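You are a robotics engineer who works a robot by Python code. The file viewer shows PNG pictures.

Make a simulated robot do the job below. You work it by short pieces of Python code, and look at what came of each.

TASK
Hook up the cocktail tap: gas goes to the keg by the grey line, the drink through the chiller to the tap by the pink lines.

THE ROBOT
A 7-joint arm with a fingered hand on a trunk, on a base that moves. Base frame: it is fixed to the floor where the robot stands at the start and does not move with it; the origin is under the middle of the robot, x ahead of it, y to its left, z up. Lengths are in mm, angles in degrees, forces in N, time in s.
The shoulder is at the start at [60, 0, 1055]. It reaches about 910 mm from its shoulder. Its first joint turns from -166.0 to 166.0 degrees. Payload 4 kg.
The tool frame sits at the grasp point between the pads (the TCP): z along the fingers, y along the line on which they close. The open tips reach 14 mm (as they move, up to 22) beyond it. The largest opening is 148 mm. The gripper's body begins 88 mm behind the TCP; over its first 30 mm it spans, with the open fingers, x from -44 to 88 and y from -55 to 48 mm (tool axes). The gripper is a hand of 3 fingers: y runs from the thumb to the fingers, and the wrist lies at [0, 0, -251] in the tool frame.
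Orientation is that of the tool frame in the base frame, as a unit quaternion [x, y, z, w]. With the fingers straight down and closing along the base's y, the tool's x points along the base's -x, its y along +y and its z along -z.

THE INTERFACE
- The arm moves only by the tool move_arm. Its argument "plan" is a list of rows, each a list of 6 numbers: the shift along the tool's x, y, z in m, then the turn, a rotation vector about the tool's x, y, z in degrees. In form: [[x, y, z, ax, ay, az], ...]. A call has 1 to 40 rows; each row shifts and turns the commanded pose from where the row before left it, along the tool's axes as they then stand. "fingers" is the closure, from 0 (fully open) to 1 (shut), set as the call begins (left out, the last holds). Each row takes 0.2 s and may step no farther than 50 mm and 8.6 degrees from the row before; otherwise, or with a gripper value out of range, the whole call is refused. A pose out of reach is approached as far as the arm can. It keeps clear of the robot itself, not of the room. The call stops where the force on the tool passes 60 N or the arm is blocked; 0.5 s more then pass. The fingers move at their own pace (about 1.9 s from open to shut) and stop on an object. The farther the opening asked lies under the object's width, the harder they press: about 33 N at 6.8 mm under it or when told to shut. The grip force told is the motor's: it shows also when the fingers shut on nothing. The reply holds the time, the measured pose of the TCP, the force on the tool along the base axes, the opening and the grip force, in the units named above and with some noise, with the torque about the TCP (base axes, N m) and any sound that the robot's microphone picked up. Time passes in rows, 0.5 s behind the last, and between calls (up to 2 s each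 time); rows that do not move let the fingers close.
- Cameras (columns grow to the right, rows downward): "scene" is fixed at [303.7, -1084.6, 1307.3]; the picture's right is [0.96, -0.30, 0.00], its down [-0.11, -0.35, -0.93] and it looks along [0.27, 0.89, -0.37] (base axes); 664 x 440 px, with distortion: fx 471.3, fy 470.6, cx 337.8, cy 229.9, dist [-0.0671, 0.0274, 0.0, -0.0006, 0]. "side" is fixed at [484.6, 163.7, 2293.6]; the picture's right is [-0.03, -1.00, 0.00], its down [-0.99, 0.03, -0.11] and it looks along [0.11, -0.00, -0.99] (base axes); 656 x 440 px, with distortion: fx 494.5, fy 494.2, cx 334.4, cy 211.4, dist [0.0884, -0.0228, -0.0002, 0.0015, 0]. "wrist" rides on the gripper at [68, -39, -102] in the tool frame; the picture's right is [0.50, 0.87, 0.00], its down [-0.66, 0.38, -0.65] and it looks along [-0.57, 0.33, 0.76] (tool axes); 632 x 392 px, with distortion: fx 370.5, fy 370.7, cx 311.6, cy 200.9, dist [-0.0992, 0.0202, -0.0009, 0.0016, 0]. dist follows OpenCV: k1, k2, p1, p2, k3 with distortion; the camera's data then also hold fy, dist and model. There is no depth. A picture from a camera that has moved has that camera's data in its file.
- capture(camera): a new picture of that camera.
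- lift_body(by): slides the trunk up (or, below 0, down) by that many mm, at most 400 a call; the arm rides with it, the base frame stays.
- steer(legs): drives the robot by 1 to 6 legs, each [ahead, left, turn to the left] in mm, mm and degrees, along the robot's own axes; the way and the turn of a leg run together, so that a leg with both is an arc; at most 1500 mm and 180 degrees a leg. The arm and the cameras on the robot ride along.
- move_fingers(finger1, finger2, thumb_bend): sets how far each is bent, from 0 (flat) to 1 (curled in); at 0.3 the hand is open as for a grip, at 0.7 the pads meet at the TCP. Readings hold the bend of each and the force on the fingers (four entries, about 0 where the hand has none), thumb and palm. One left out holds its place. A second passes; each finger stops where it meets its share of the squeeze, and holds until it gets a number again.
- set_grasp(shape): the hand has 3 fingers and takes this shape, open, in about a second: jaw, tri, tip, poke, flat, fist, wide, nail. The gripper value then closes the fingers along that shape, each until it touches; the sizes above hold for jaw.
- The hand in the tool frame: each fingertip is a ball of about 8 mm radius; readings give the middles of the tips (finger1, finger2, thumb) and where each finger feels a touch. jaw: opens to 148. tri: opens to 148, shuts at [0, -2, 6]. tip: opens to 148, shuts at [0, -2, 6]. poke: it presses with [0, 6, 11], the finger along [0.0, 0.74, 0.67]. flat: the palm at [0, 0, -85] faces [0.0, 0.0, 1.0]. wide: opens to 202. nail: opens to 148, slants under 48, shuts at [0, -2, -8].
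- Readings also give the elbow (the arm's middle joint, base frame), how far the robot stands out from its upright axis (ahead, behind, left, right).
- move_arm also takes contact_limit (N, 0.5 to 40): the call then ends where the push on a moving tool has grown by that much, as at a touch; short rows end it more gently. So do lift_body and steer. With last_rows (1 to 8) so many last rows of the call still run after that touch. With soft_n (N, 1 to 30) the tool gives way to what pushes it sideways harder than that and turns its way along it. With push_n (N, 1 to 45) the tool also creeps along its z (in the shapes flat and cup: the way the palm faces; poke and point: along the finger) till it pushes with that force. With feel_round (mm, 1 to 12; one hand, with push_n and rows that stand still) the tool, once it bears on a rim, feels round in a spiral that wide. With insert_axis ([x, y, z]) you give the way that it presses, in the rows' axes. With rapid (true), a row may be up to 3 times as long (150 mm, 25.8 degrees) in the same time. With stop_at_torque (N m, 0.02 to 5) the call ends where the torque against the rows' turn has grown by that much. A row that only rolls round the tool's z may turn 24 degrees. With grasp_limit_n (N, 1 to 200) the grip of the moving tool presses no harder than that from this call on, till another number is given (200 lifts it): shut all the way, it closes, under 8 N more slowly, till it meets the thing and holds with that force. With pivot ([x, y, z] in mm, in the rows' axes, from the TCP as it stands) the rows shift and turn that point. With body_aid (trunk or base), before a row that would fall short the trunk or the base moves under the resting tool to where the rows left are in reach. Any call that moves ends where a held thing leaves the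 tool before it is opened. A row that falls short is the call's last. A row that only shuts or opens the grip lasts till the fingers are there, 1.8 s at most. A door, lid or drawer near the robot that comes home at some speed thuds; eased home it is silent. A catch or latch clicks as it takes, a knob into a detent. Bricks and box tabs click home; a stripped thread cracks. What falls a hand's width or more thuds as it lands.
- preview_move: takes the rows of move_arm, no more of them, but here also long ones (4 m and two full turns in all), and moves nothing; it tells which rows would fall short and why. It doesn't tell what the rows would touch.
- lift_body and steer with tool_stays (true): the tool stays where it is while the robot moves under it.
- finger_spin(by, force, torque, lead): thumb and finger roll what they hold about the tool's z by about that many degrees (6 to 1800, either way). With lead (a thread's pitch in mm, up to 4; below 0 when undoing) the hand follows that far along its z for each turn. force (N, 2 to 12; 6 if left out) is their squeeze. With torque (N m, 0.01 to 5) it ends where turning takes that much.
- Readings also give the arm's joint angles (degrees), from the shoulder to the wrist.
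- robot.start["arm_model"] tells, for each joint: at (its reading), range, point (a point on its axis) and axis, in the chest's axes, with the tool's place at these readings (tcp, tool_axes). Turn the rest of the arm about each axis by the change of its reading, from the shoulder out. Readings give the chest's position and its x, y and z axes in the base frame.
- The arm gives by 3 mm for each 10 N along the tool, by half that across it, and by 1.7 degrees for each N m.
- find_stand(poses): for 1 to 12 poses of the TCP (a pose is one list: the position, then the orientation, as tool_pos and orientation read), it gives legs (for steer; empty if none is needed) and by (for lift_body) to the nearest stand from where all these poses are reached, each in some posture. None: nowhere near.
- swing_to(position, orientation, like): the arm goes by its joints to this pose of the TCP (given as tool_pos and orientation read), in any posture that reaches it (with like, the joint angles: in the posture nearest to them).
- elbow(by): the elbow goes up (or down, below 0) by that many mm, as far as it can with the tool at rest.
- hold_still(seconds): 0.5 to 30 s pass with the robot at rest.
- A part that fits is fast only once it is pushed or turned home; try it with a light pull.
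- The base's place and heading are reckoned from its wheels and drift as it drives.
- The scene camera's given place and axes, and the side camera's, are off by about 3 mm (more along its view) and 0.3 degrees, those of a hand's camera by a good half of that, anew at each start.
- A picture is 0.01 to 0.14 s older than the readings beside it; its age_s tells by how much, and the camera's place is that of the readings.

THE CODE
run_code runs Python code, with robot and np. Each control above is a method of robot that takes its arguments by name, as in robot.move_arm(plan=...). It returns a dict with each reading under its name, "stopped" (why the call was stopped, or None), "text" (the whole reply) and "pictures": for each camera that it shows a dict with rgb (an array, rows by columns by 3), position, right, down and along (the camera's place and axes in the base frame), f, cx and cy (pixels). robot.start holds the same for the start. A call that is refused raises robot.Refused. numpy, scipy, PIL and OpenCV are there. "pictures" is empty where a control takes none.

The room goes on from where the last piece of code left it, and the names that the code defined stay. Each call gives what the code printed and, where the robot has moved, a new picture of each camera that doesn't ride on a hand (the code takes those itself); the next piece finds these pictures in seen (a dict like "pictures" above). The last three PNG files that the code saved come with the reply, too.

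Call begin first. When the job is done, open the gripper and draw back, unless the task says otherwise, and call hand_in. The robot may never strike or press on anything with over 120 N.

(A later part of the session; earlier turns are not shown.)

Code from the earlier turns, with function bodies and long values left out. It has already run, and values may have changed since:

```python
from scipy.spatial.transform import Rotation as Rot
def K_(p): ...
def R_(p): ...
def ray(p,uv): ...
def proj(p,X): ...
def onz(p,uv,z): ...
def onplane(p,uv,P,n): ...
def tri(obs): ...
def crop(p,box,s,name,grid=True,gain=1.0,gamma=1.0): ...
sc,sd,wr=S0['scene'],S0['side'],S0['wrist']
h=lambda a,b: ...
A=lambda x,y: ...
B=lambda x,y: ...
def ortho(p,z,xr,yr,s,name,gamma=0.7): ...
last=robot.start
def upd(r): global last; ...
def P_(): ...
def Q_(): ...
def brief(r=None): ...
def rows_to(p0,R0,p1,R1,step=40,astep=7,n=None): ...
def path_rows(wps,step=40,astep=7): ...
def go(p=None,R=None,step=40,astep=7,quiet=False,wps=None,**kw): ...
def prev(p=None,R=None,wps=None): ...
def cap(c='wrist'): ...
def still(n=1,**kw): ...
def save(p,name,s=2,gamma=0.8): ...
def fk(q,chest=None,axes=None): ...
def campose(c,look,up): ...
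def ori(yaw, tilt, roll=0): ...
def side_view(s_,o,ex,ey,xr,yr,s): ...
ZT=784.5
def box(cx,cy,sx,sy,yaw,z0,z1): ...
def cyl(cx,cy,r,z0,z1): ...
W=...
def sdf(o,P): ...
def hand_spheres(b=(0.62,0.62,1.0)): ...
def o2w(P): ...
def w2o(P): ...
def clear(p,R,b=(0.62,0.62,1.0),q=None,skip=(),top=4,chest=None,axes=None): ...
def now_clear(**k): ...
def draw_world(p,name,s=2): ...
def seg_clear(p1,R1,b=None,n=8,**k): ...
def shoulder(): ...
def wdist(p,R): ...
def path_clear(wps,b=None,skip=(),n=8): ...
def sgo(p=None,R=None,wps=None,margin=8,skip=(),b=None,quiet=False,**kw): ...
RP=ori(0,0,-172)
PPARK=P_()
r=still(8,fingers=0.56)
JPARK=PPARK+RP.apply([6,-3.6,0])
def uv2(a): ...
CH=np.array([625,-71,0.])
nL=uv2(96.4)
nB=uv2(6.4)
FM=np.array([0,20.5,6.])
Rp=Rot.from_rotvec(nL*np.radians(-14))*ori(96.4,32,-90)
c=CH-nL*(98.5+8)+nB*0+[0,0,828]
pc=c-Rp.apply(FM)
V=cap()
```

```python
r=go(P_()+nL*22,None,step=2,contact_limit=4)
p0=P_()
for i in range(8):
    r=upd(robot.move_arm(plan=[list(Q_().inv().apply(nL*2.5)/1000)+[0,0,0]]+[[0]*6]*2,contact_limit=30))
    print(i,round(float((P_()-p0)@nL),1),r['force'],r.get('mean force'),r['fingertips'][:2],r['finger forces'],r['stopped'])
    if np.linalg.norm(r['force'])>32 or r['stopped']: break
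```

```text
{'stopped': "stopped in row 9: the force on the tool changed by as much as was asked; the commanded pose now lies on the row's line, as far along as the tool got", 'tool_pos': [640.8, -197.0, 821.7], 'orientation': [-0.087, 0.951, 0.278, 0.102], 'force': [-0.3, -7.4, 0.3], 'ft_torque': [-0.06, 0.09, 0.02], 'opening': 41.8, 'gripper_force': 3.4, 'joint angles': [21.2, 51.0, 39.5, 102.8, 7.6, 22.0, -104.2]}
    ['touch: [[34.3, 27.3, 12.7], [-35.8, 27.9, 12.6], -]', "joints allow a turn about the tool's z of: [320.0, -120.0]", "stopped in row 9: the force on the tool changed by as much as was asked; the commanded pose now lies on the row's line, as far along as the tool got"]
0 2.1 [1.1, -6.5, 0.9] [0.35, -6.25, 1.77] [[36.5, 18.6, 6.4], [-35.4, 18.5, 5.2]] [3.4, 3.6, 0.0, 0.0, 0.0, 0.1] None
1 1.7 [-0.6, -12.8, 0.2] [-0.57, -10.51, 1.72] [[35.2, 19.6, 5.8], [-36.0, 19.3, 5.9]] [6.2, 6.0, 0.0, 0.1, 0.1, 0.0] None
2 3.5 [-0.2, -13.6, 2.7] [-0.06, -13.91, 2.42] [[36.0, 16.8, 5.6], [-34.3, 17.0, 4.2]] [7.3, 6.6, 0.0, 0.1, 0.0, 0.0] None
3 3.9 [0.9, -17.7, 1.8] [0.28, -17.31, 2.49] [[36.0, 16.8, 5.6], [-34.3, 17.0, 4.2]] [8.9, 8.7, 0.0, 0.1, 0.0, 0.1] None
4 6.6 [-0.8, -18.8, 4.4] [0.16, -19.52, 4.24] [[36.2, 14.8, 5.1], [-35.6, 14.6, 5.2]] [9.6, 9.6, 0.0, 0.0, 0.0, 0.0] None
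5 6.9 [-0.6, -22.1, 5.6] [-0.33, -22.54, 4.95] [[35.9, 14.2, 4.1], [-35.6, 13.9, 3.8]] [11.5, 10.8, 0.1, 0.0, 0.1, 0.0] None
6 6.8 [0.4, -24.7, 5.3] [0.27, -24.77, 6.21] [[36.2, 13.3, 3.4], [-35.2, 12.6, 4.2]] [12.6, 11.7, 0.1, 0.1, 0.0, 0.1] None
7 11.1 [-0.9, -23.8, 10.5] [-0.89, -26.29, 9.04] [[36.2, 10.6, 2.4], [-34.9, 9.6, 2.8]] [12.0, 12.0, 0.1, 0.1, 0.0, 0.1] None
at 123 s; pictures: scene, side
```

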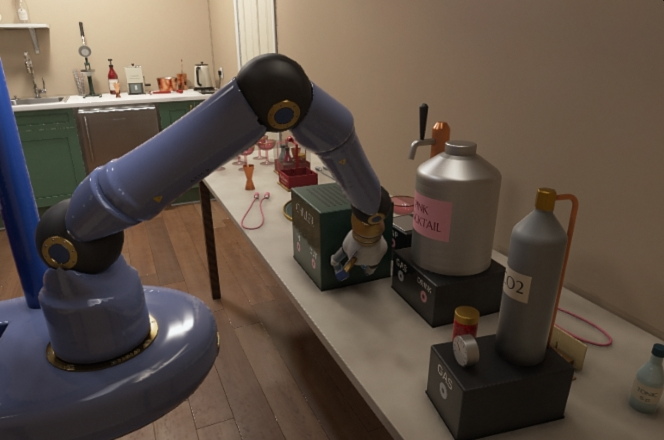

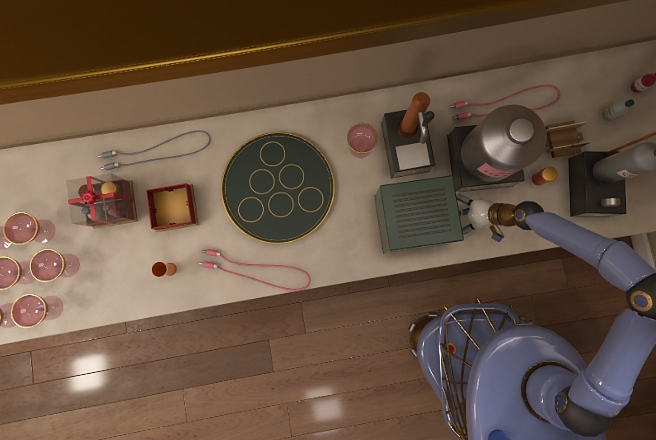

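```python
go(P_()-nL*30,Rp,step=10)
sgo(P_()+[-25,-20,40],Rp)
upd(robot.set_grasp(shape='jaw'))
still(8,fingers=1.0,grasp_limit_n=200);print(last['fingertips'],last['bend'])
Rp2=ori(88,68,-90);c=CH-nL*(98.5+8)+[0,0,848];pc=c-Rp2.apply([0,0,6])
print(clear(pc-nL*12,Rp2,last['bend']))
sgo(wps=[(pc-nL*30+[-10,0,25],Rp2),(pc-nL*12,Rp2)])
V6=cap();save(V6,'b.png')
```

```text
{'stopped': 'stopped in row 3: the held thing left the tool; the commanded pose is now the measured one', 'tool_pos': [640.6, -203.1, 822.9], 'orientation': [-0.088, 0.951, 0.277, 0.102], 'force': [-0.7, 0.5, 0.6], 'ft_torque': [-0.03, 0.03, -0.02], 'opening': 43.2, 'gripper_force': 0.1, 'joint angles': [22.5, 51.1, 40.0, 102.9, 7.0, 22.5, -104.5]}
    ["joints allow a turn about the tool's z of: [320.0, -120.0]", 'stopped in row 3: the held thing left the tool; the commanded pose is now the measured one']
at [ 615.5 -223.4  861.8] q [29.7, 44.4, 44.8, 109.6, 8.7, 24.4, -105.3] F [0.1, 0.2, -0.5] path [(8, 'chiller', 'f2tip', 0.12), (29, 'kegbase', 'f2', 0.12)] now [(23, 'chiller', 'f2tip'), (56, 'kegbase', 'f2tip')]
[[4.7, 1.9, 5.9], [-4.9, 3.8, 5.4], [0.2, -6.1, 5.6]] [0.71, 0.71, 0.71]
[(12, 'chiller', 'f1tip'), (30, 'keg', 'palm'), (31, 'kegbase', 'f2'), (33, 'table', 'th')]
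at [ 637.4 -194.2  850.5] q [41.5, 76.6, 57.0, 94.1, 18.0, 39.6, -115.8] F [0.2, 0.3, -0.4] path [(12, 'chiller', 'f1tip', 2.0), (30, 'keg', 'palm', 2.0)] now [(12, 'chiller', 'f1tip'), (31, 'keg', 'palm')]
at 135 s; pictures: scene, side, b.png
```

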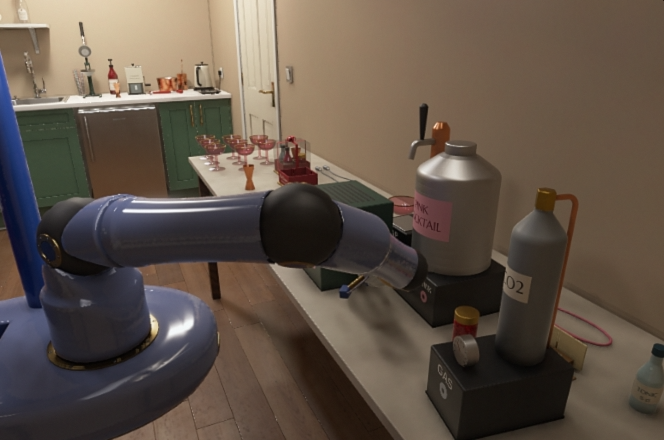

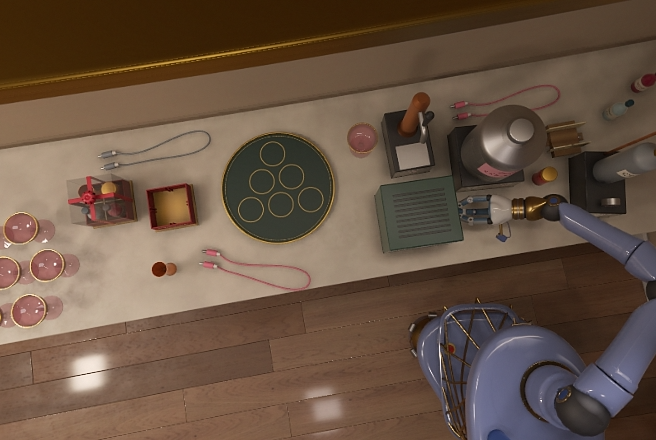

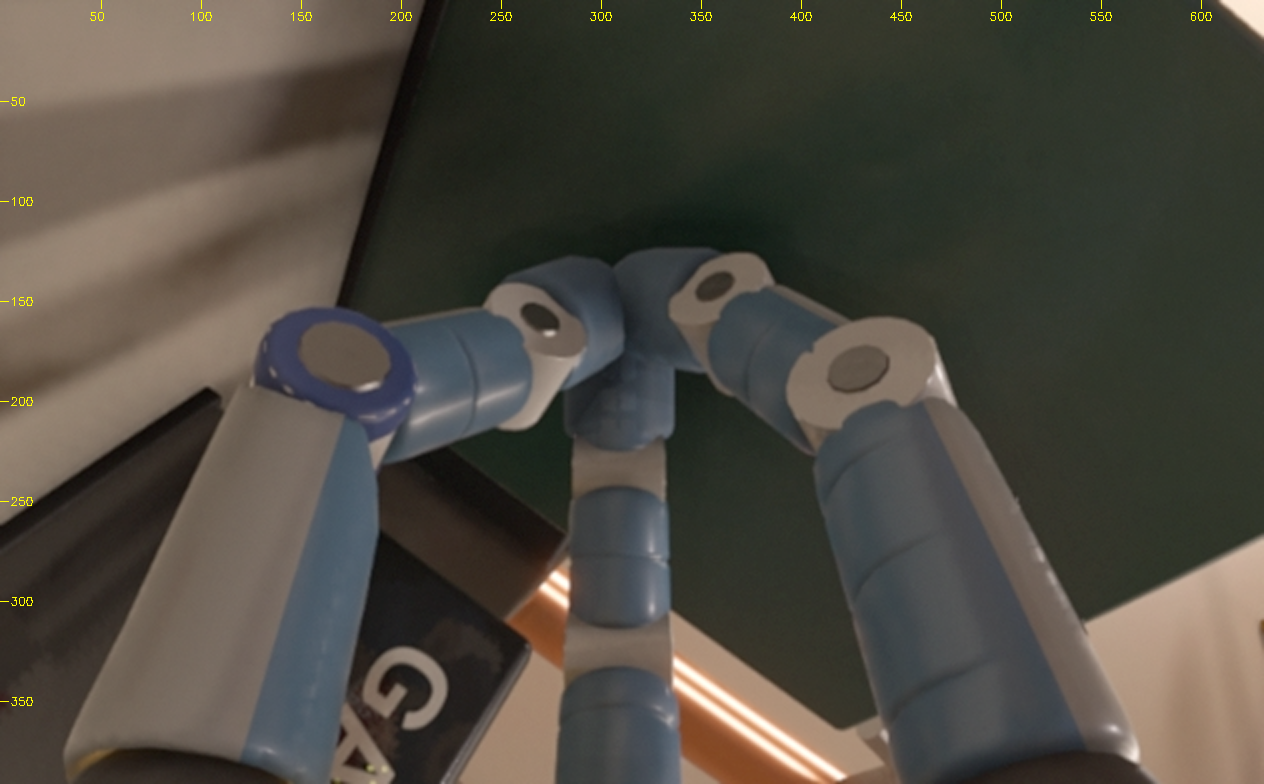

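```python
r=go(P_()+nL*22,None,step=2,contact_limit=4)
p0=P_()
for i in range(10):
    r=upd(robot.move_arm(plan=[list(Q_().inv().apply(nL*2.5)/1000)+[0,0,0]]+[[0]*6]*2,contact_limit=30))
    print(i,round(float((P_()-p0)@nL),1),r['force'],r.get('mean force'),r['fingertips'],r['stopped'])
    if np.linalg.norm(r['mean force'])>42 or r['stopped']: break
```

```text
{'stopped': "stopped in row 8: the force on the tool changed by as much as was asked; the commanded pose now lies on the row's line, as far along as the tool got", 'tool_pos': [636.0, -183.5, 850.0], 'orientation': [0.012, 0.83, 0.558, 0.013], 'force': [-0.3, -1.7, -0.8], 'ft_torque': [-0.02, -0.02, 0.01], 'opening': 0.2, 'gripper_force': 32.9, 'joint angles': [40.7, 76.6, 57.4, 94.8, 18.2, 38.0, -115.6]}
    ["joints allow a turn about the tool's z of: [320.0, -110.0]", "stopped in row 8: the force on the tool changed by as much as was asked; the commanded pose now lies on the row's line, as far along as the tool got"]
0 0.3 [-0.4, -5.8, 0.5] [-0.84, -6.46, 0.81] [[4.7, 1.9, 5.9], [-4.9, 3.8, 5.4], [0.2, -6.1, 5.6]] None
1 -0.5 [-1.5, -11.2, 0.7] [-1.61, -10.82, 1.2] [[4.7, 1.9, 5.9], [-4.8, 1.3, 6.2], [0.2, -6.1, 5.6]] None
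2 -0.3 [-1.0, -14.7, 0.8] [-1.23, -13.94, 0.96] [[4.7, 1.9, 5.9], [-4.8, 1.3, 6.2], [0.2, -6.1, 5.6]] None
3 -0.1 [-0.2, -17.7, 0.5] [-1.49, -18.56, 1.71] [[5.1, 0.8, 5.8], [-4.8, 1.3, 6.2], [0.2, -6.1, 5.6]] None
4 -0.3 [-2.5, -23.5, 2.5] [-2.21, -22.81, 2.63] [[5.1, 0.8, 5.8], [-4.8, 1.3, 6.2], [0.2, -6.1, 5.6]] None
5 0.2 [-2.6, -27.4, 2.9] [-2.12, -26.92, 3.42] [[4.7, 1.0, 4.4], [-5.0, 1.0, 5.0], [0.1, -6.6, 5.1]] None
6 1.9 [-0.6, -31.4, 3.1] [-2.32, -31.06, 3.31] [[4.8, -0.6, 5.6], [-5.0, 1.0, 5.0], [0.1, -6.6, 5.1]] None
7 2.1 [-1.4, -35.2, 5.3] [-2.2, -35.35, 5.51] [[4.8, -0.6, 5.6], [-5.0, 1.0, 5.0], [0.1, -8.6, 4.9]] None
8 5.9 [2.5, -30.1, 3.5] [0.46, -32.12, 4.45] [[4.8, -0.6, 5.6], [-4.4, -0.1, 5.1], [0.1, -8.6, 4.9]] None
9 6.0 [-0.6, -34.2, 4.5] [1.8, -33.52, 5.71] [[4.8, -0.6, 5.6], [-4.4, -0.1, 5.1], [0.1, -8.6, 4.9]] None
at 145 s; pictures: scene, side
```

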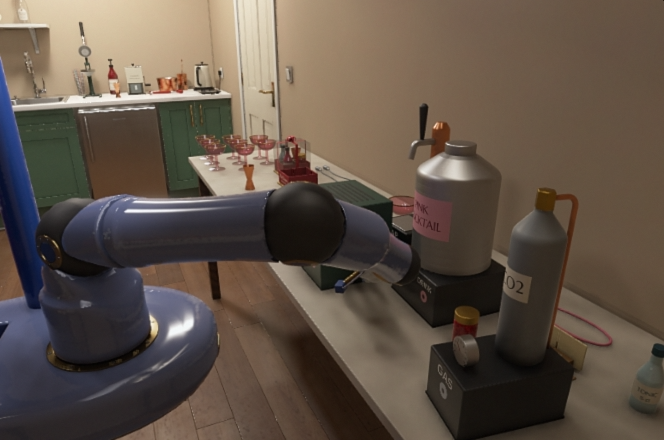

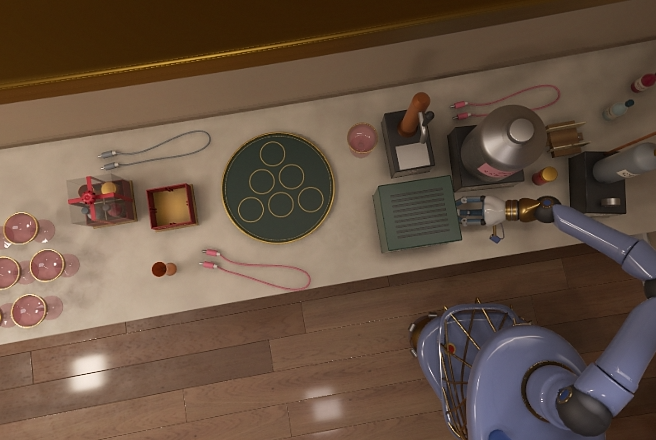

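```python
from scipy.optimize import minimize
from scipy.ndimage import map_coordinates,gaussian_filter
def projf(p,P):
    Xc=(P-p['position'])@R_(p).T;a=Xc[:,0]/Xc[:,2];b=Xc[:,1]/Xc[:,2];r2=a*a+b*b;k1,k2,p1,p2,k3=p['dist']
    f=1+k1*r2+k2*r2*r2
    return np.stack([(a*f+2*p1*a*b+p2*(r2+2*a*a))*p['f']+p['cx'],(b*f+p1*(r2+2*b*b)+2*p2*a*b)*p['fy']+p['cy']],1)
CH0=np.array([625,-71,6.4])
gx,gy=np.meshgrid(np.arange(-100,101,3.),np.arange(-108,85,3.))
TPL=np.stack([gx.ravel(),gy.ravel()],1)
def ch_pts(x):
    c,s=np.cos(np.radians(x[2])),np.sin(np.radians(x[2]))
    return np.stack([x[0]+c*TPL[:,0]-s*TPL[:,1],x[1]+s*TPL[:,0]+c*TPL[:,1],np.full(len(TPL),970.)],1)
def feat(p):
    im=p['rgb'].astype(float);return gaussian_filter((im[...,1]-im[...,0])/(im.sum(2)+30)*100,0.7)
def samp(F,p,P):
    uv=projf(p,P);return map_coordinates(F,[uv[:,1],uv[:,0]],order=1)
T0=samp(feat(sd),sd,ch_pts(CH0))
def track(p,x0):
    F=feat(p)
    cost=lambda x:np.mean(np.sqrt((samp(F,p,ch_pts(x))-T0)**2+0.5))
    best=min((minimize(cost,np.array(x0)+d,method='Nelder-Mead',options=dict(initial_simplex=np.array(x0)+d+np.vstack([np.zeros(3),np.diag([5,5,3.])]),xatol=0.05,fatol=1e-4)) for d in [np.zeros(3),np.array([0,10,0])]),key=lambda r:r.fun)
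    W['chiller']=box(best.x[0],best.x[1],177,197,best.x[2],ZT,970)
    return best.x,round(best.fun,2)
chx,_=track(cap('side'),CH0);print(chx,_)
def mv(d,n=None,**kw):
    d=np.array(d,float);n=n or max(1,int(np.ceil(np.linalg.norm(d)/4)))
    return upd(robot.move_arm(plan=[[float(v) for v in Q_().inv().apply(d/n)/1000]+[0,0,0]]*n,**kw))
for i in range(2):
    r=mv(uv2(85)*12)
    chx,cst=track(cap('side'),chx);tip=P_()+Q_().apply([0,0,6])
    print(r['force'],r['stopped'],chx,cst,'contact off',round((tip[:2]-chx[:2])@uv2(chx[2])[:2],1),now_clear(skip=['chiller'],top=2))
```

```text
[624.8 -66.6   6.9] 0.82
[3.3, -35.2, 5.0] None [623.9 -54.2   8.1] 0.82 contact off 0.4 [(31, 'kegbase', 'f2'), (33, 'table', 'th')]
[4.0, -34.4, 4.9] None [622.6 -41.5   9.3] 0.83 contact off 0.9 [(32, 'kegbase', 'palm'), (34, 'table', 'th')]
at 148 s; pictures: scene, side
```

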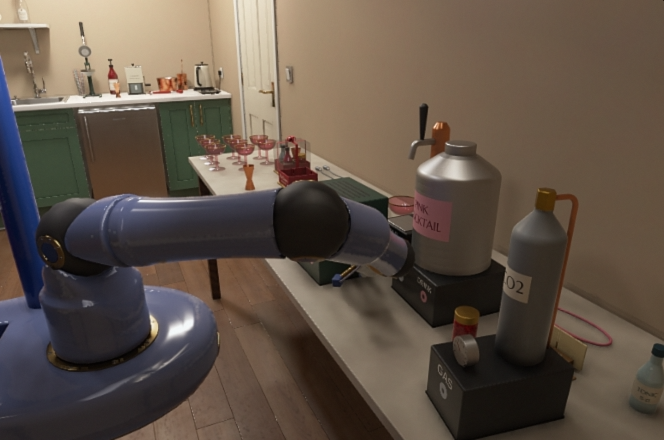

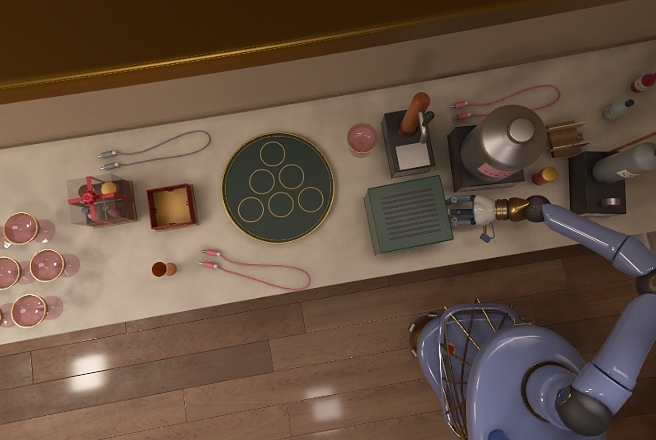

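```python
def corners(x):
    return {n:np.array(x[:2])+(uv2(x[2])*a*88.5+uv2(x[2]+90)*b*98.5)[:2] for n,a,b in [('BL',1,1),('BR',1,-1),('FL',-1,1),('FR',-1,-1)]}
def gaps(x):
    C=corners(x);pts=np.vstack([np.linspace(C[a],C[b],20) for a,b in [('BL','BR'),('BR','FR'),('FR','FL'),('FL','BL')]]);P=np.c_[pts,np.full(len(pts),795.)]
    g={k:round(float(sdf(W[k],P).min())) for k in ['tray','tap','kegbase']}
    g['edge']=round(float(min((c-np.array([752,0]))@uv2(7.8)[:2]+294 for c in C.values())));return g
for i in range(12):
    g=gaps(chx)
    if g['tray']<16 or g['edge']<15: break
    steer_=np.clip(-(21-chx[2])*5,-20,10)
    r=mv(uv2(chx[2]+90+steer_)*min(12,max(4,g['tray']-12)))
    chx,cst=track(cap('side'),chx);tip=P_()+Q_().apply([0,0,6])
    print(r['force'],r['stopped'],chx,cst,'off',round((tip[:2]-chx[:2])@uv2(chx[2])[:2],1),gaps(chx),now_clear(skip=['chiller'],top=1))
    if r['stopped'] or now_clear(skip=['chiller'])[0][0]<10: break
print(corners(chx))
```

```text
[3.4, -35.4, 5.3] None [622.1 -33.8  10.3] 0.83 off 1.0 {'tray': 82, 'tap': 45, 'kegbase': 86, 'edge': 68} [(30, 'kegbase', 'palm')]
[4.4, -26.0, 0.2] None [621.1 -20.6  11.8] 0.84 off -0.5 {'tray': 68, 'tap': 41, 'kegbase': 100, 'edge': 66} [(28, 'kegbase', 'palm')]
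[3.5, -32.4, 3.6] None [620.1  -8.4  13.5] 0.85 off 0.3 {'tray': 55, 'tap': 38, 'kegbase': 114, 'edge': 64} [(25, 'kegbase', 'palm')]
[5.2, -37.1, 4.7] None [618.7   2.7  14.6] 0.87 off 2.0 {'tray': 44, 'tap': 36, 'kegbase': 126, 'edge': 63} [(23, 'kegbase', 'palm')]
[6.4, -23.6, 0.6] None [617.3  12.1  15.6] 0.87 off 4.7 {'tray': 35, 'tap': 34, 'kegbase': 136, 'edge': 61} [(24, 'kegbase', 'palm')]
[5.8, -30.7, 0.8] None [615.5  22.8  16.8] 0.88 off 3.6 {'tray': 25, 'tap': 33, 'kegbase': 147, 'edge': 59} [(30, 'kegbase', 'palm')]
[6.4, -31.6, 1.6] None [613.5  33.8  18.1] 0.89 off 5.0 {'tray': 16, 'tap': 31, 'kegbase': 159, 'edge': 57} [(30, 'keg', 'wrist')]
[6.2, -27.6, 1.9] None [612.3  39.1  18.6] 0.89 off 5.6 {'tray': 11, 'tap': 31, 'kegbase': 164, 'edge': 55} [(29, 'keg', 'wrist')]
{'BL': array([664.7, 160.7]), 'BR': array([727.6, -26. ]), 'FL': array([497. , 104.2]), 'FR': array([559.8, -82.5])}
at 156 s; pictures: scene, side
```

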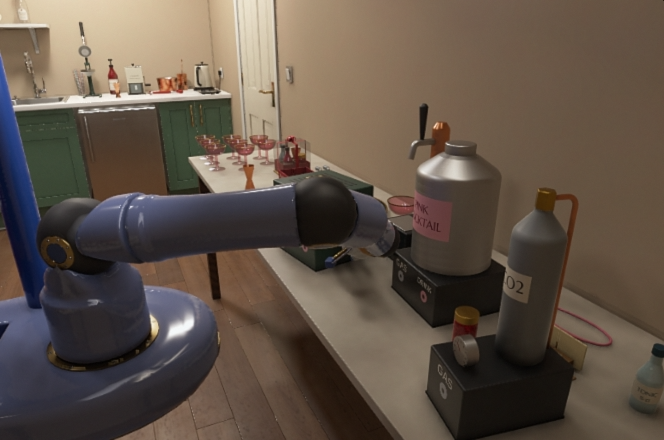

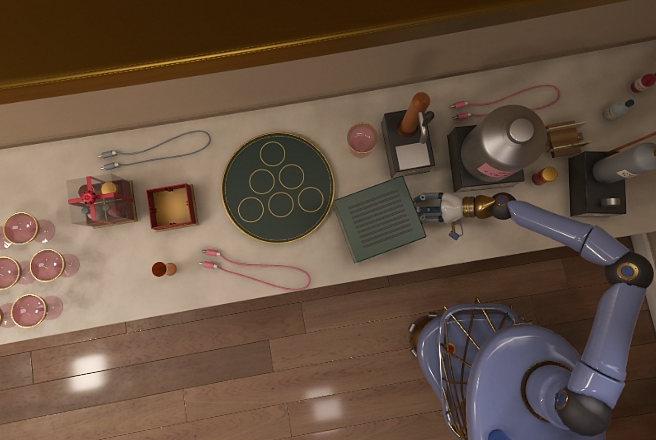

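```python
PORT={'tap':(np.array([766,-73.5,834.]),8.2),'kegG':(np.array([711,-248,834.]),3.9),'kegD':(np.array([718,-345,834.]),3.9),'co2':(np.array([617,-603,834.]),-2.8)}
PIN=np.array([0,5,6.])
def plug_pose(pinch,yaw,tilt,lean=0,pin=None):
    R=Rot.from_rotvec(uv2(yaw)*np.radians(lean))*ori(yaw,tilt,-90)
    return np.array(pinch)-R.apply(PIN if pin is None else pin),R
keep=W['chiller']
for cx in [chx,(585,59,5),(575,70,2)]:
    W['chiller']=box(cx[0],cx[1],177,197,cx[2],ZT,970);print(cx,gaps(cx))
    for tilt in (15,25):
      for lean in (15,25,35):
        out=[]
        for dist in (45,20):
            p,R=plug_pose(PORT['tap'][0]-uv2(8.2)*dist,8.2,tilt,lean);out.append(clear(p,R,(0.62,0.62,1),top=3))
        print(tilt,lean,out)
W['chiller']=keep
```

```text
[612.3  39.1  18.6] {'tray': 11, 'tap': 31, 'kegbase': 164, 'edge': 55}
15 15 [[(-27, 'chiller', 'cam'), (27, 'tap', 'thtip'), (38, 'table', 'f2tip')], [(-22, 'chiller', 'cam'), (2, 'tap', 'f2'), (38, 'table', 'f2tip')]]
15 25 [[(-5, 'chiller', 'cam'), (27, 'tap', 'thtip'), (32, 'keg', 'wrist')], [(0, 'chiller', 'cam'), (2, 'tap', 'thtip'), (15, 'keg', 'wrist')]]
15 35 [[(10, 'keg', 'wrist'), (16, 'chiller', 'cam'), (26, 'tap', 'thtip')], [(-11, 'keg', 'wrist'), (1, 'tap', 'thtip'), (17, 'keg2', 'wrist')]]
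25 15 [[(-34, 'chiller', 'cam'), (31, 'tap', 'f1tip'), (39, 'table', 'f2tip')], [(-29, 'chiller', 'cam'), (6, 'tap', 'f1tip'), (39, 'table', 'f2tip')]]
25 25 [[(-14, 'chiller', 'cam'), (31, 'tap', 'f2tip'), (36, 'table', 'f2tip')], [(-10, 'chiller', 'cam'), (6, 'tap', 'f2tip'), (36, 'table', 'f2tip')]]
25 35 [[(5, 'chiller', 'cam'), (31, 'tap', 'f2tip'), (32, 'table', 'f2tip')], [(6, 'tap', 'f2tip'), (10, 'chiller', 'cam'), (29, 'keg', 'wrist')]]
(585, 59, 5) {'tray': 8, 'tap': 77, 'kegbase': 176, 'edge': 43}
15 15 [[(-6, 'chiller', 'cam'), (27, 'tap', 'thtip'), (38, 'table', 'f2tip')], [(-7, 'chiller', 'cam'), (2, 'tap', 'f2'), (38, 'table', 'f2tip')]]
15 25 [[(15, 'chiller', 'cam'), (27, 'tap', 'thtip'), (32, 'keg', 'wrist')], [(2, 'tap', 'thtip'), (13, 'chiller', 'cam'), (15, 'keg', 'wrist')]]
15 35 [[(10, 'keg', 'wrist'), (26, 'tap', 'thtip'), (30, 'kegbase', 'palm')], [(-11, 'keg', 'wrist'), (1, 'tap', 'thtip'), (17, 'keg2', 'wrist')]]
25 15 [[(-9, 'chiller', 'cam'), (31, 'tap', 'f1tip'), (39, 'table', 'f2tip')], [(-10, 'chiller', 'cam'), (6, 'tap', 'f1tip'), (39, 'table', 'f2tip')]]
25 25 [[(10, 'chiller', 'cam'), (31, 'tap', 'f2tip'), (36, 'table', 'f2tip')], [(6, 'tap', 'f2tip'), (8, 'chiller', 'cam'), (36, 'table', 'f2tip')]]
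25 35 [[(29, 'chiller', 'cam'), (31, 'tap', 'f2tip'), (32, 'table', 'f2tip')], [(6, 'tap', 'f2tip'), (27, 'chiller', 'cam'), (29, 'keg', 'wrist')]]
(575, 70, 2) {'tray': 4, 'tap': 91, 'kegbase': 185, 'edge': 30}
15 15 [[(3, 'chiller', 'cam'), (27, 'tap', 'thtip'), (38, 'table', 'f2tip')], [(0, 'chiller', 'cam'), (2, 'tap', 'f2'), (38, 'table', 'f2tip')]]
15 25 [[(23, 'chiller', 'cam'), (27, 'tap', 'thtip'), (32, 'keg', 'wrist')], [(2, 'tap', 'thtip'), (15, 'keg', 'wrist'), (21, 'chiller', 'cam')]]
15 35 [[(10, 'keg', 'wrist'), (26, 'tap', 'thtip'), (30, 'kegbase', 'palm')], [(-11, 'keg', 'wrist'), (1, 'tap', 'thtip'), (17, 'keg2', 'wrist')]]
25 15 [[(1, 'chiller', 'cam'), (31, 'tap', 'f1tip'), (39, 'table', 'f2tip')], [(-2, 'chiller', 'cam'), (6, 'tap', 'f1tip'), (39, 'table', 'f2tip')]]
25 25 [[(19, 'chiller', 'cam'), (31, 'tap', 'f2tip'), (36, 'table', 'f2tip')], [(6, 'tap', 'f2tip'), (16, 'chiller', 'cam'), (36, 'table', 'f2tip')]]
25 35 [[(31, 'tap', 'f2tip'), (32, 'table', 'f2tip'), (34, 'kegbase', 'palm')], [(6, 'tap', 'f2tip'), (29, 'keg', 'wrist'), (30, 'kegbase', 'palm')]]
at 156 s; pictures: none, as the robot has not moved
```

```python
for i in range(9):
    g=gaps(chx)
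    if g['tray']<6 or g['edge']<25 or chx[2]<4: break
    r=mv(uv2(chx[2]+90+55)*8)
    chx,cst=track(cap('side'),chx);tip=P_()+Q_().apply([0,0,6])
    print(r['force'],r['stopped'],chx,cst,'off',round((tip[:2]-chx[:2])@uv2(chx[2])[:2],1),gaps(chx),now_clear(skip=['chiller'],top=1))
    if r['stopped'] or now_clear(skip=['chiller'])[0][0]<10: break
print(corners(chx))
```

```text
[16.2, -26.6, 0.7] None [611.3  40.8  18.2] 0.89 off 4.6 {'tray': 10, 'tap': 32, 'kegbase': 166, 'edge': 55} [(32, 'table', 'th')]
[18.3, -27.8, 2.1] None [608.3  44.3  17. ] 0.91 off 2.7 {'tray': 8, 'tap': 37, 'kegbase': 170, 'edge': 55} [(31, 'table', 'th')]
[19.0, -24.1, 1.9] None [604.6  48.8  15.3] 0.94 off 1.2 {'tray': 6, 'tap': 42, 'kegbase': 174, 'edge': 54} [(31, 'table', 'th')]
[19.6, -23.2, 1.2] None [601.5  52.6  14. ] 0.95 off 0.0 {'tray': 4, 'tap': 47, 'kegbase': 178, 'edge': 53} [(31, 'table', 'th')]
{'BL': array([663.6, 169.6]), 'BR': array([711.1, -21.6]), 'FL': array([491.9, 126.9]), 'FR': array([539.4, -64.3])}
at 160 s; pictures: scene, side
```

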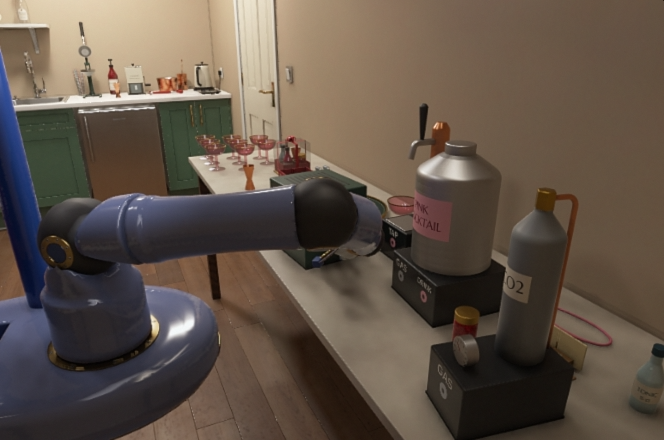

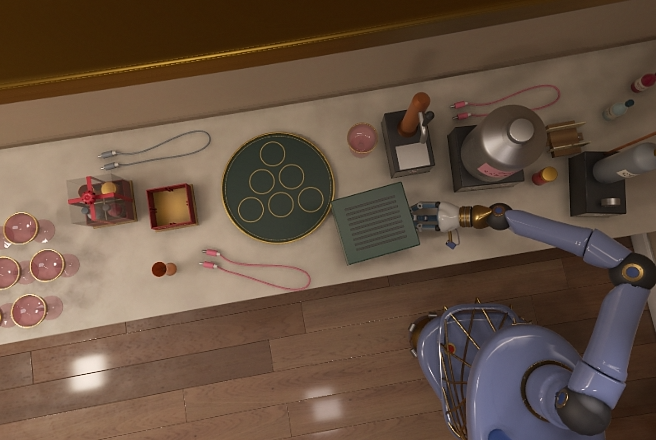

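```python
for i in range(8):
    g=gaps(chx)
    if g['tray']<3 or g['edge']<25 or chx[2]<4: break
    r=mv(uv2(chx[2]+90+72)*7)
    chx,cst=track(cap('side'),chx);tip=P_()+Q_().apply([0,0,6])
    print(r['force'],r['stopped'],chx,cst,'off',round((tip[:2]-chx[:2])@uv2(chx[2])[:2],1),gaps(chx),now_clear(skip=['chiller'],top=1))
    if r['stopped'] or now_clear(skip=['chiller'])[0][0]<10: break
print(corners(chx))
mv(-uv2(chx[2]+90)*40);brief()
sgo(P_()+[-20,-40,60],None)
s_=cap('side');chx,cst=track(s_,chx);print(chx,gaps(chx))
ortho(s_,795,(400,950),(-250,350),2,'a.png');
```

```text
[17.4, -20.9, -0.2] None [598.9  55.7  12.7] 0.97 off -4.9 {'tray': 2, 'tap': 51, 'kegbase': 180, 'edge': 53} [(32, 'table', 'th')]
{'BL': array([663.6, 171.3]), 'BR': array([707. , -20.9]), 'FL': array([490.9, 132.3]), 'FR': array([534.3, -59.9])}
{'stopped': None, 'tool_pos': [615.1, -76.2, 850.2], 'orientation': [0.012, 0.83, 0.557, 0.011], 'force': [0.0, -0.4, 0.4], 'ft_torque': [0.02, -0.01, 0.0], 'opening': 0.2, 'gripper_force': 33.3, 'joint angles': [31.0, 79.6, 61.5, 97.8, 18.7, 24.1, -112.7]}
    ["joints allow a turn about the tool's z of: [320.0, -120.0]"]
at [ 596.  -115.5  909.7] q [39.2, 69.8, 64.4, 106.8, 22.7, 26.4, -111.4] F [-0.9, -0.2, 0.6] path [(27, 'chiller', 'f2tip', 0.12), (40, 'table', 'th', 0.12)] now [(56, 'chiller', 'f2tip'), (88, 'keg', 'wrist')]
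[598.9  56.1  12.7] {'tray': 2, 'tap': 51, 'kegbase': 181, 'edge': 53}
at 164 s; pictures: scene, side, a.png
```

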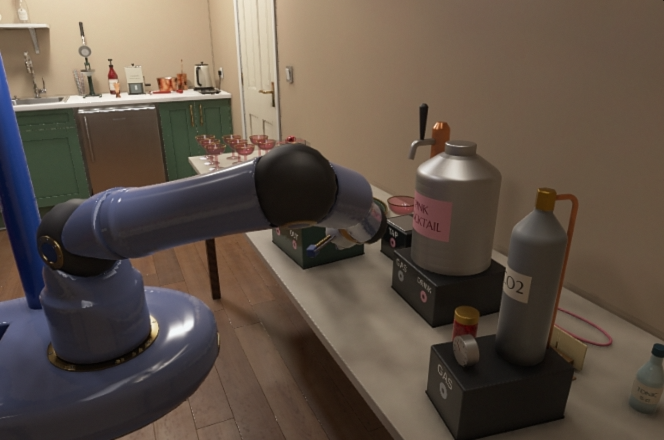

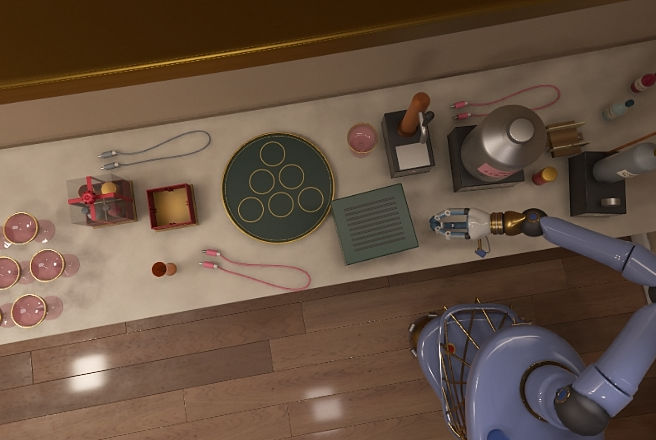

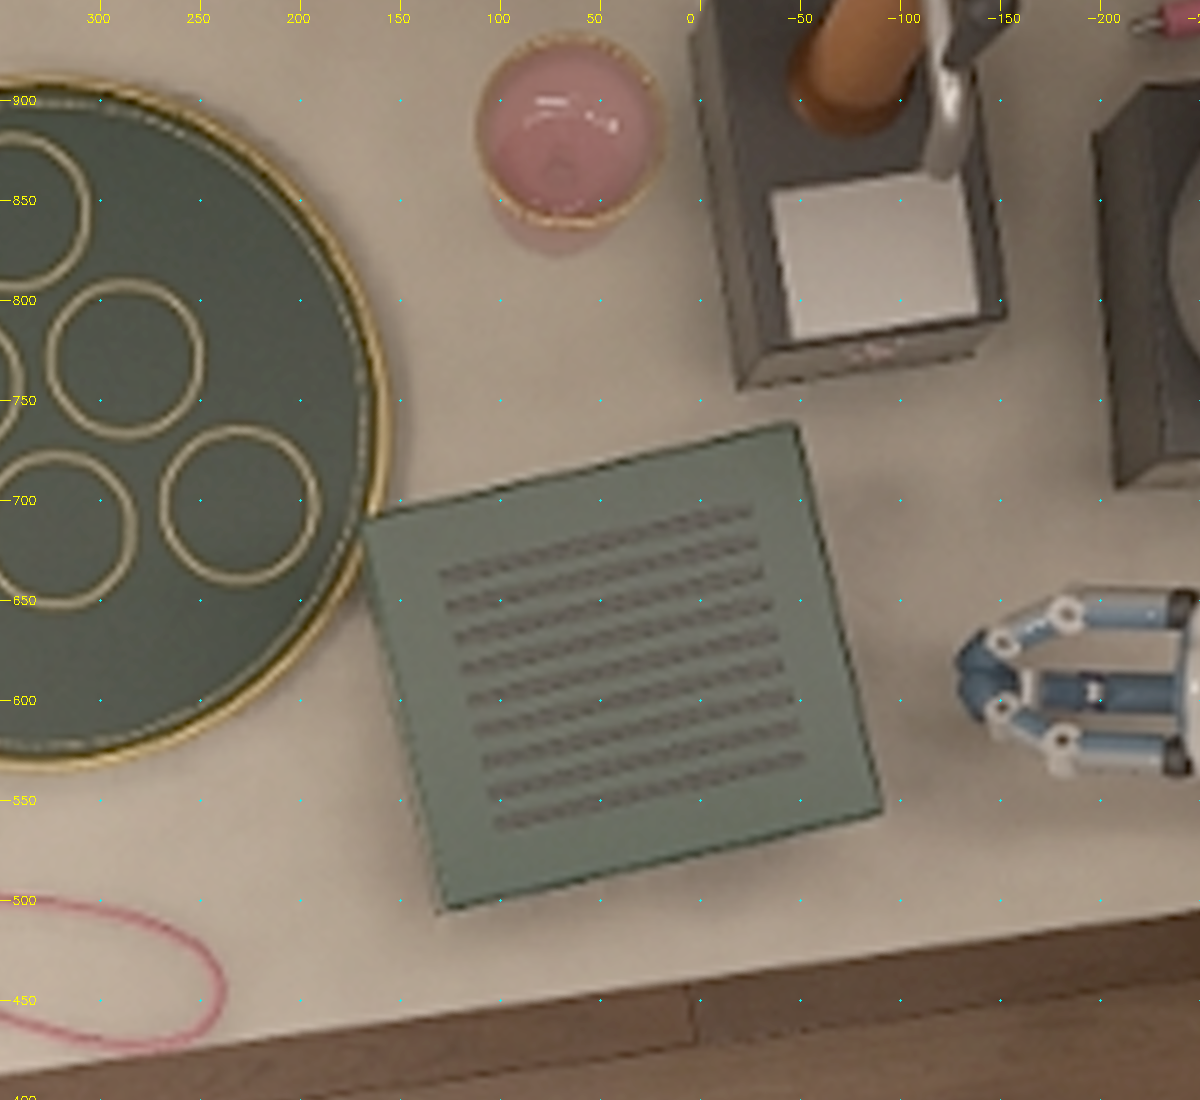

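```python
for tilt in (20,25,30):
  for lean in (30,35,40):
    out=[]
    for dist in (45,20):
        p,R=plug_pose(PORT['tap'][0]-uv2(8.2)*dist,8.2,tilt,lean);out.append(clear(p,R,(0.62,0.62,1),top=2,skip=['tap','table']))
    print(tilt,lean,out)
for k in ('kegG','kegD','co2'):
    p,R=plug_pose(PORT[k][0]-uv2(PORT[k][1])*20,PORT[k][1],25,0);print(k,clear(p,R,(0.62,0.62,1)))
sgo(wps=[([560,-250,1000],ori(50,35,-90)),([520,-350,1050],ori(5,25,-90))])
```

```text
20 30 [[(21, 'chiller', 'cam'), (39, 'keg', 'wrist')], [(19, 'keg', 'wrist'), (23, 'chiller', 'cam')]]
20 35 [[(30, 'keg', 'wrist'), (31, 'chiller', 'cam')], [(9, 'keg', 'wrist'), (30, 'kegbase', 'palm')]]
20 40 [[(22, 'keg', 'wrist'), (24, 'kegbase', 'palm')], [(0, 'keg', 'wrist'), (23, 'kegbase', 'palm')]]
25 30 [[(17, 'chiller', 'cam'), (42, 'kegbase', 'palm')], [(18, 'chiller', 'cam'), (38, 'keg', 'wrist')]]
25 35 [[(26, 'chiller', 'cam'), (34, 'kegbase', 'palm')], [(28, 'chiller', 'cam'), (29, 'keg', 'wrist')]]
25 40 [[(26, 'kegbase', 'palm'), (36, 'chiller', 'cam')], [(21, 'keg', 'wrist'), (23, 'kegbase', 'palm')]]
30 30 [[(12, 'chiller', 'cam'), (44, 'kegbase', 'f2')], [(14, 'chiller', 'cam'), (38, 'kegbase', 'palm')]]
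30 35 [[(21, 'chiller', 'cam'), (36, 'kegbase', 'palm')], [(23, 'chiller', 'cam'), (31, 'kegbase', 'palm')]]
30 40 [[(28, 'kegbase', 'palm'), (30, 'chiller', 'cam')], [(25, 'kegbase', 'palm'), (32, 'chiller', 'cam')]]
kegG [(8, 'kegbase', 'f2tip'), (11, 'keg', 'f2'), (38, 'keg2', 'f2'), (44, 'table', 'f1tip')]
kegD [(7, 'kegbase', 'f2tip'), (10, 'keg', 'f1'), (38, 'keg2', 'f1'), (44, 'table', 'f1tip')]
co2 [(8, 'co2base', 'f2tip'), (17, 'gauge', 'thtip'), (44, 'table', 'f1tip'), (86, 'co2', 'thtip')]
at [ 518.9 -352.  1048.9] q [64.6, -25.1, 57.3, 128.0, 36.7, 45.7, -31.8] F [0.3, 0.3, 0.3] path [(73, 'chiller', 'f2tip', 0.12), (94, 'keg', 'palm', 0.12)] now [(189, 'keg', 'f1'), (217, 'keg2', 'f1')]
at 167 s; pictures: scene, side
```

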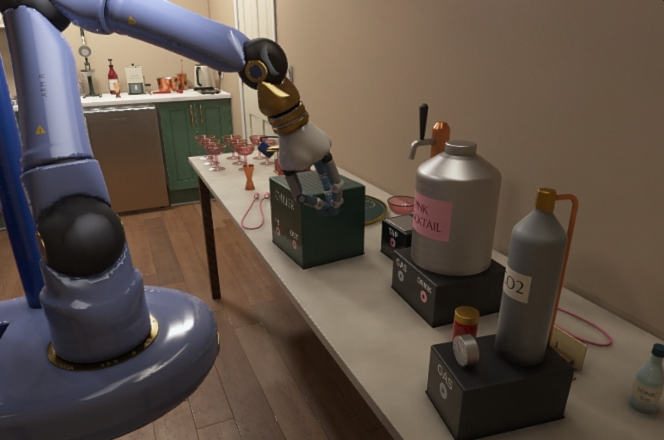

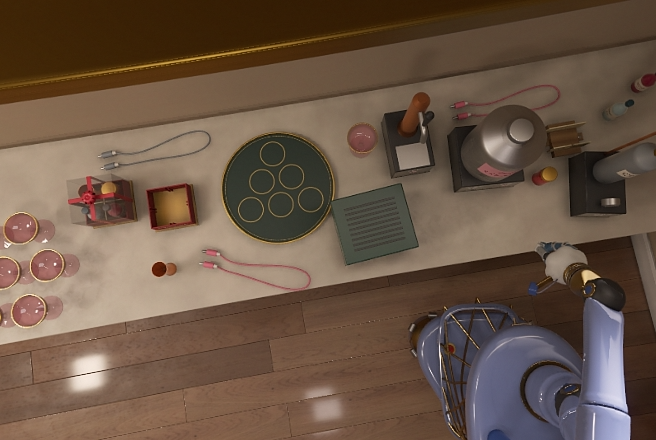

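```python
upd(robot.set_grasp(shape='jaw'))
sgo([470,-400,1080],ori(30,15,-90))
r=upd(robot.steer(legs=[[-70,850,0]]));print(r['robot x, y, heading'],r['stopped'])
upd(robot.move_fingers(finger1=0.5,finger2=0.5,thumb_bend=1.0))
p,R=plug_pose([530,520,900],80,25);sgo(p,R)
V7=cap();draw_world(V7,'a.png')
p,R=plug_pose([540,525,850],80,25);sgo(p,R)
V8=cap();save(V8,'b.png');print(last['fingertips'])
```

```text
at [ 470.7 -399.6 1081.3] q [59.7, -19.6, 41.5, 122.0, 27.1, 64.8, -58.7] F [0.9, 0.3, 0.2] path [(164, 'keg', 'f1tip', 0.12), (192, 'keg2', 'f1tip', 0.12)] now [(204, 'keg', 'f2tip'), (205, 'co2', 'f2tip')]
[5.1, 459.0, 0.4] None
at [530.8 512.4 903. ] q [41.5, 37.2, 46.0, 105.7, -1.7, 43.0, -81.5] F [0.2, 0.1, 0.1] path [(87, 'jigger', 'f1tip', 1.0), (90, 'redbox', 'f2tip', 1.0)] now [(89, 'jigger', 'f1tip'), (90, 'redbox', 'f2tip')]
at [539.  518.2 854.7] q [37.6, 43.5, 42.3, 105.1, -4.5, 37.4, -81.0] F [0.2, 0.2, -0.9] path [(57, 'redbox', 'f2tip', 1.0), (65, 'table', 'f1tip', 1.0)] now [(57, 'redbox', 'f2tip'), (66, 'table', 'f1tip')]
[[39.4, 21.5, 5.9], [-39.7, 22.3, 6.1], [-0.9, 28.1, -38.4]]
at 180 s; pictures: scene, side, a.png, b.png
```

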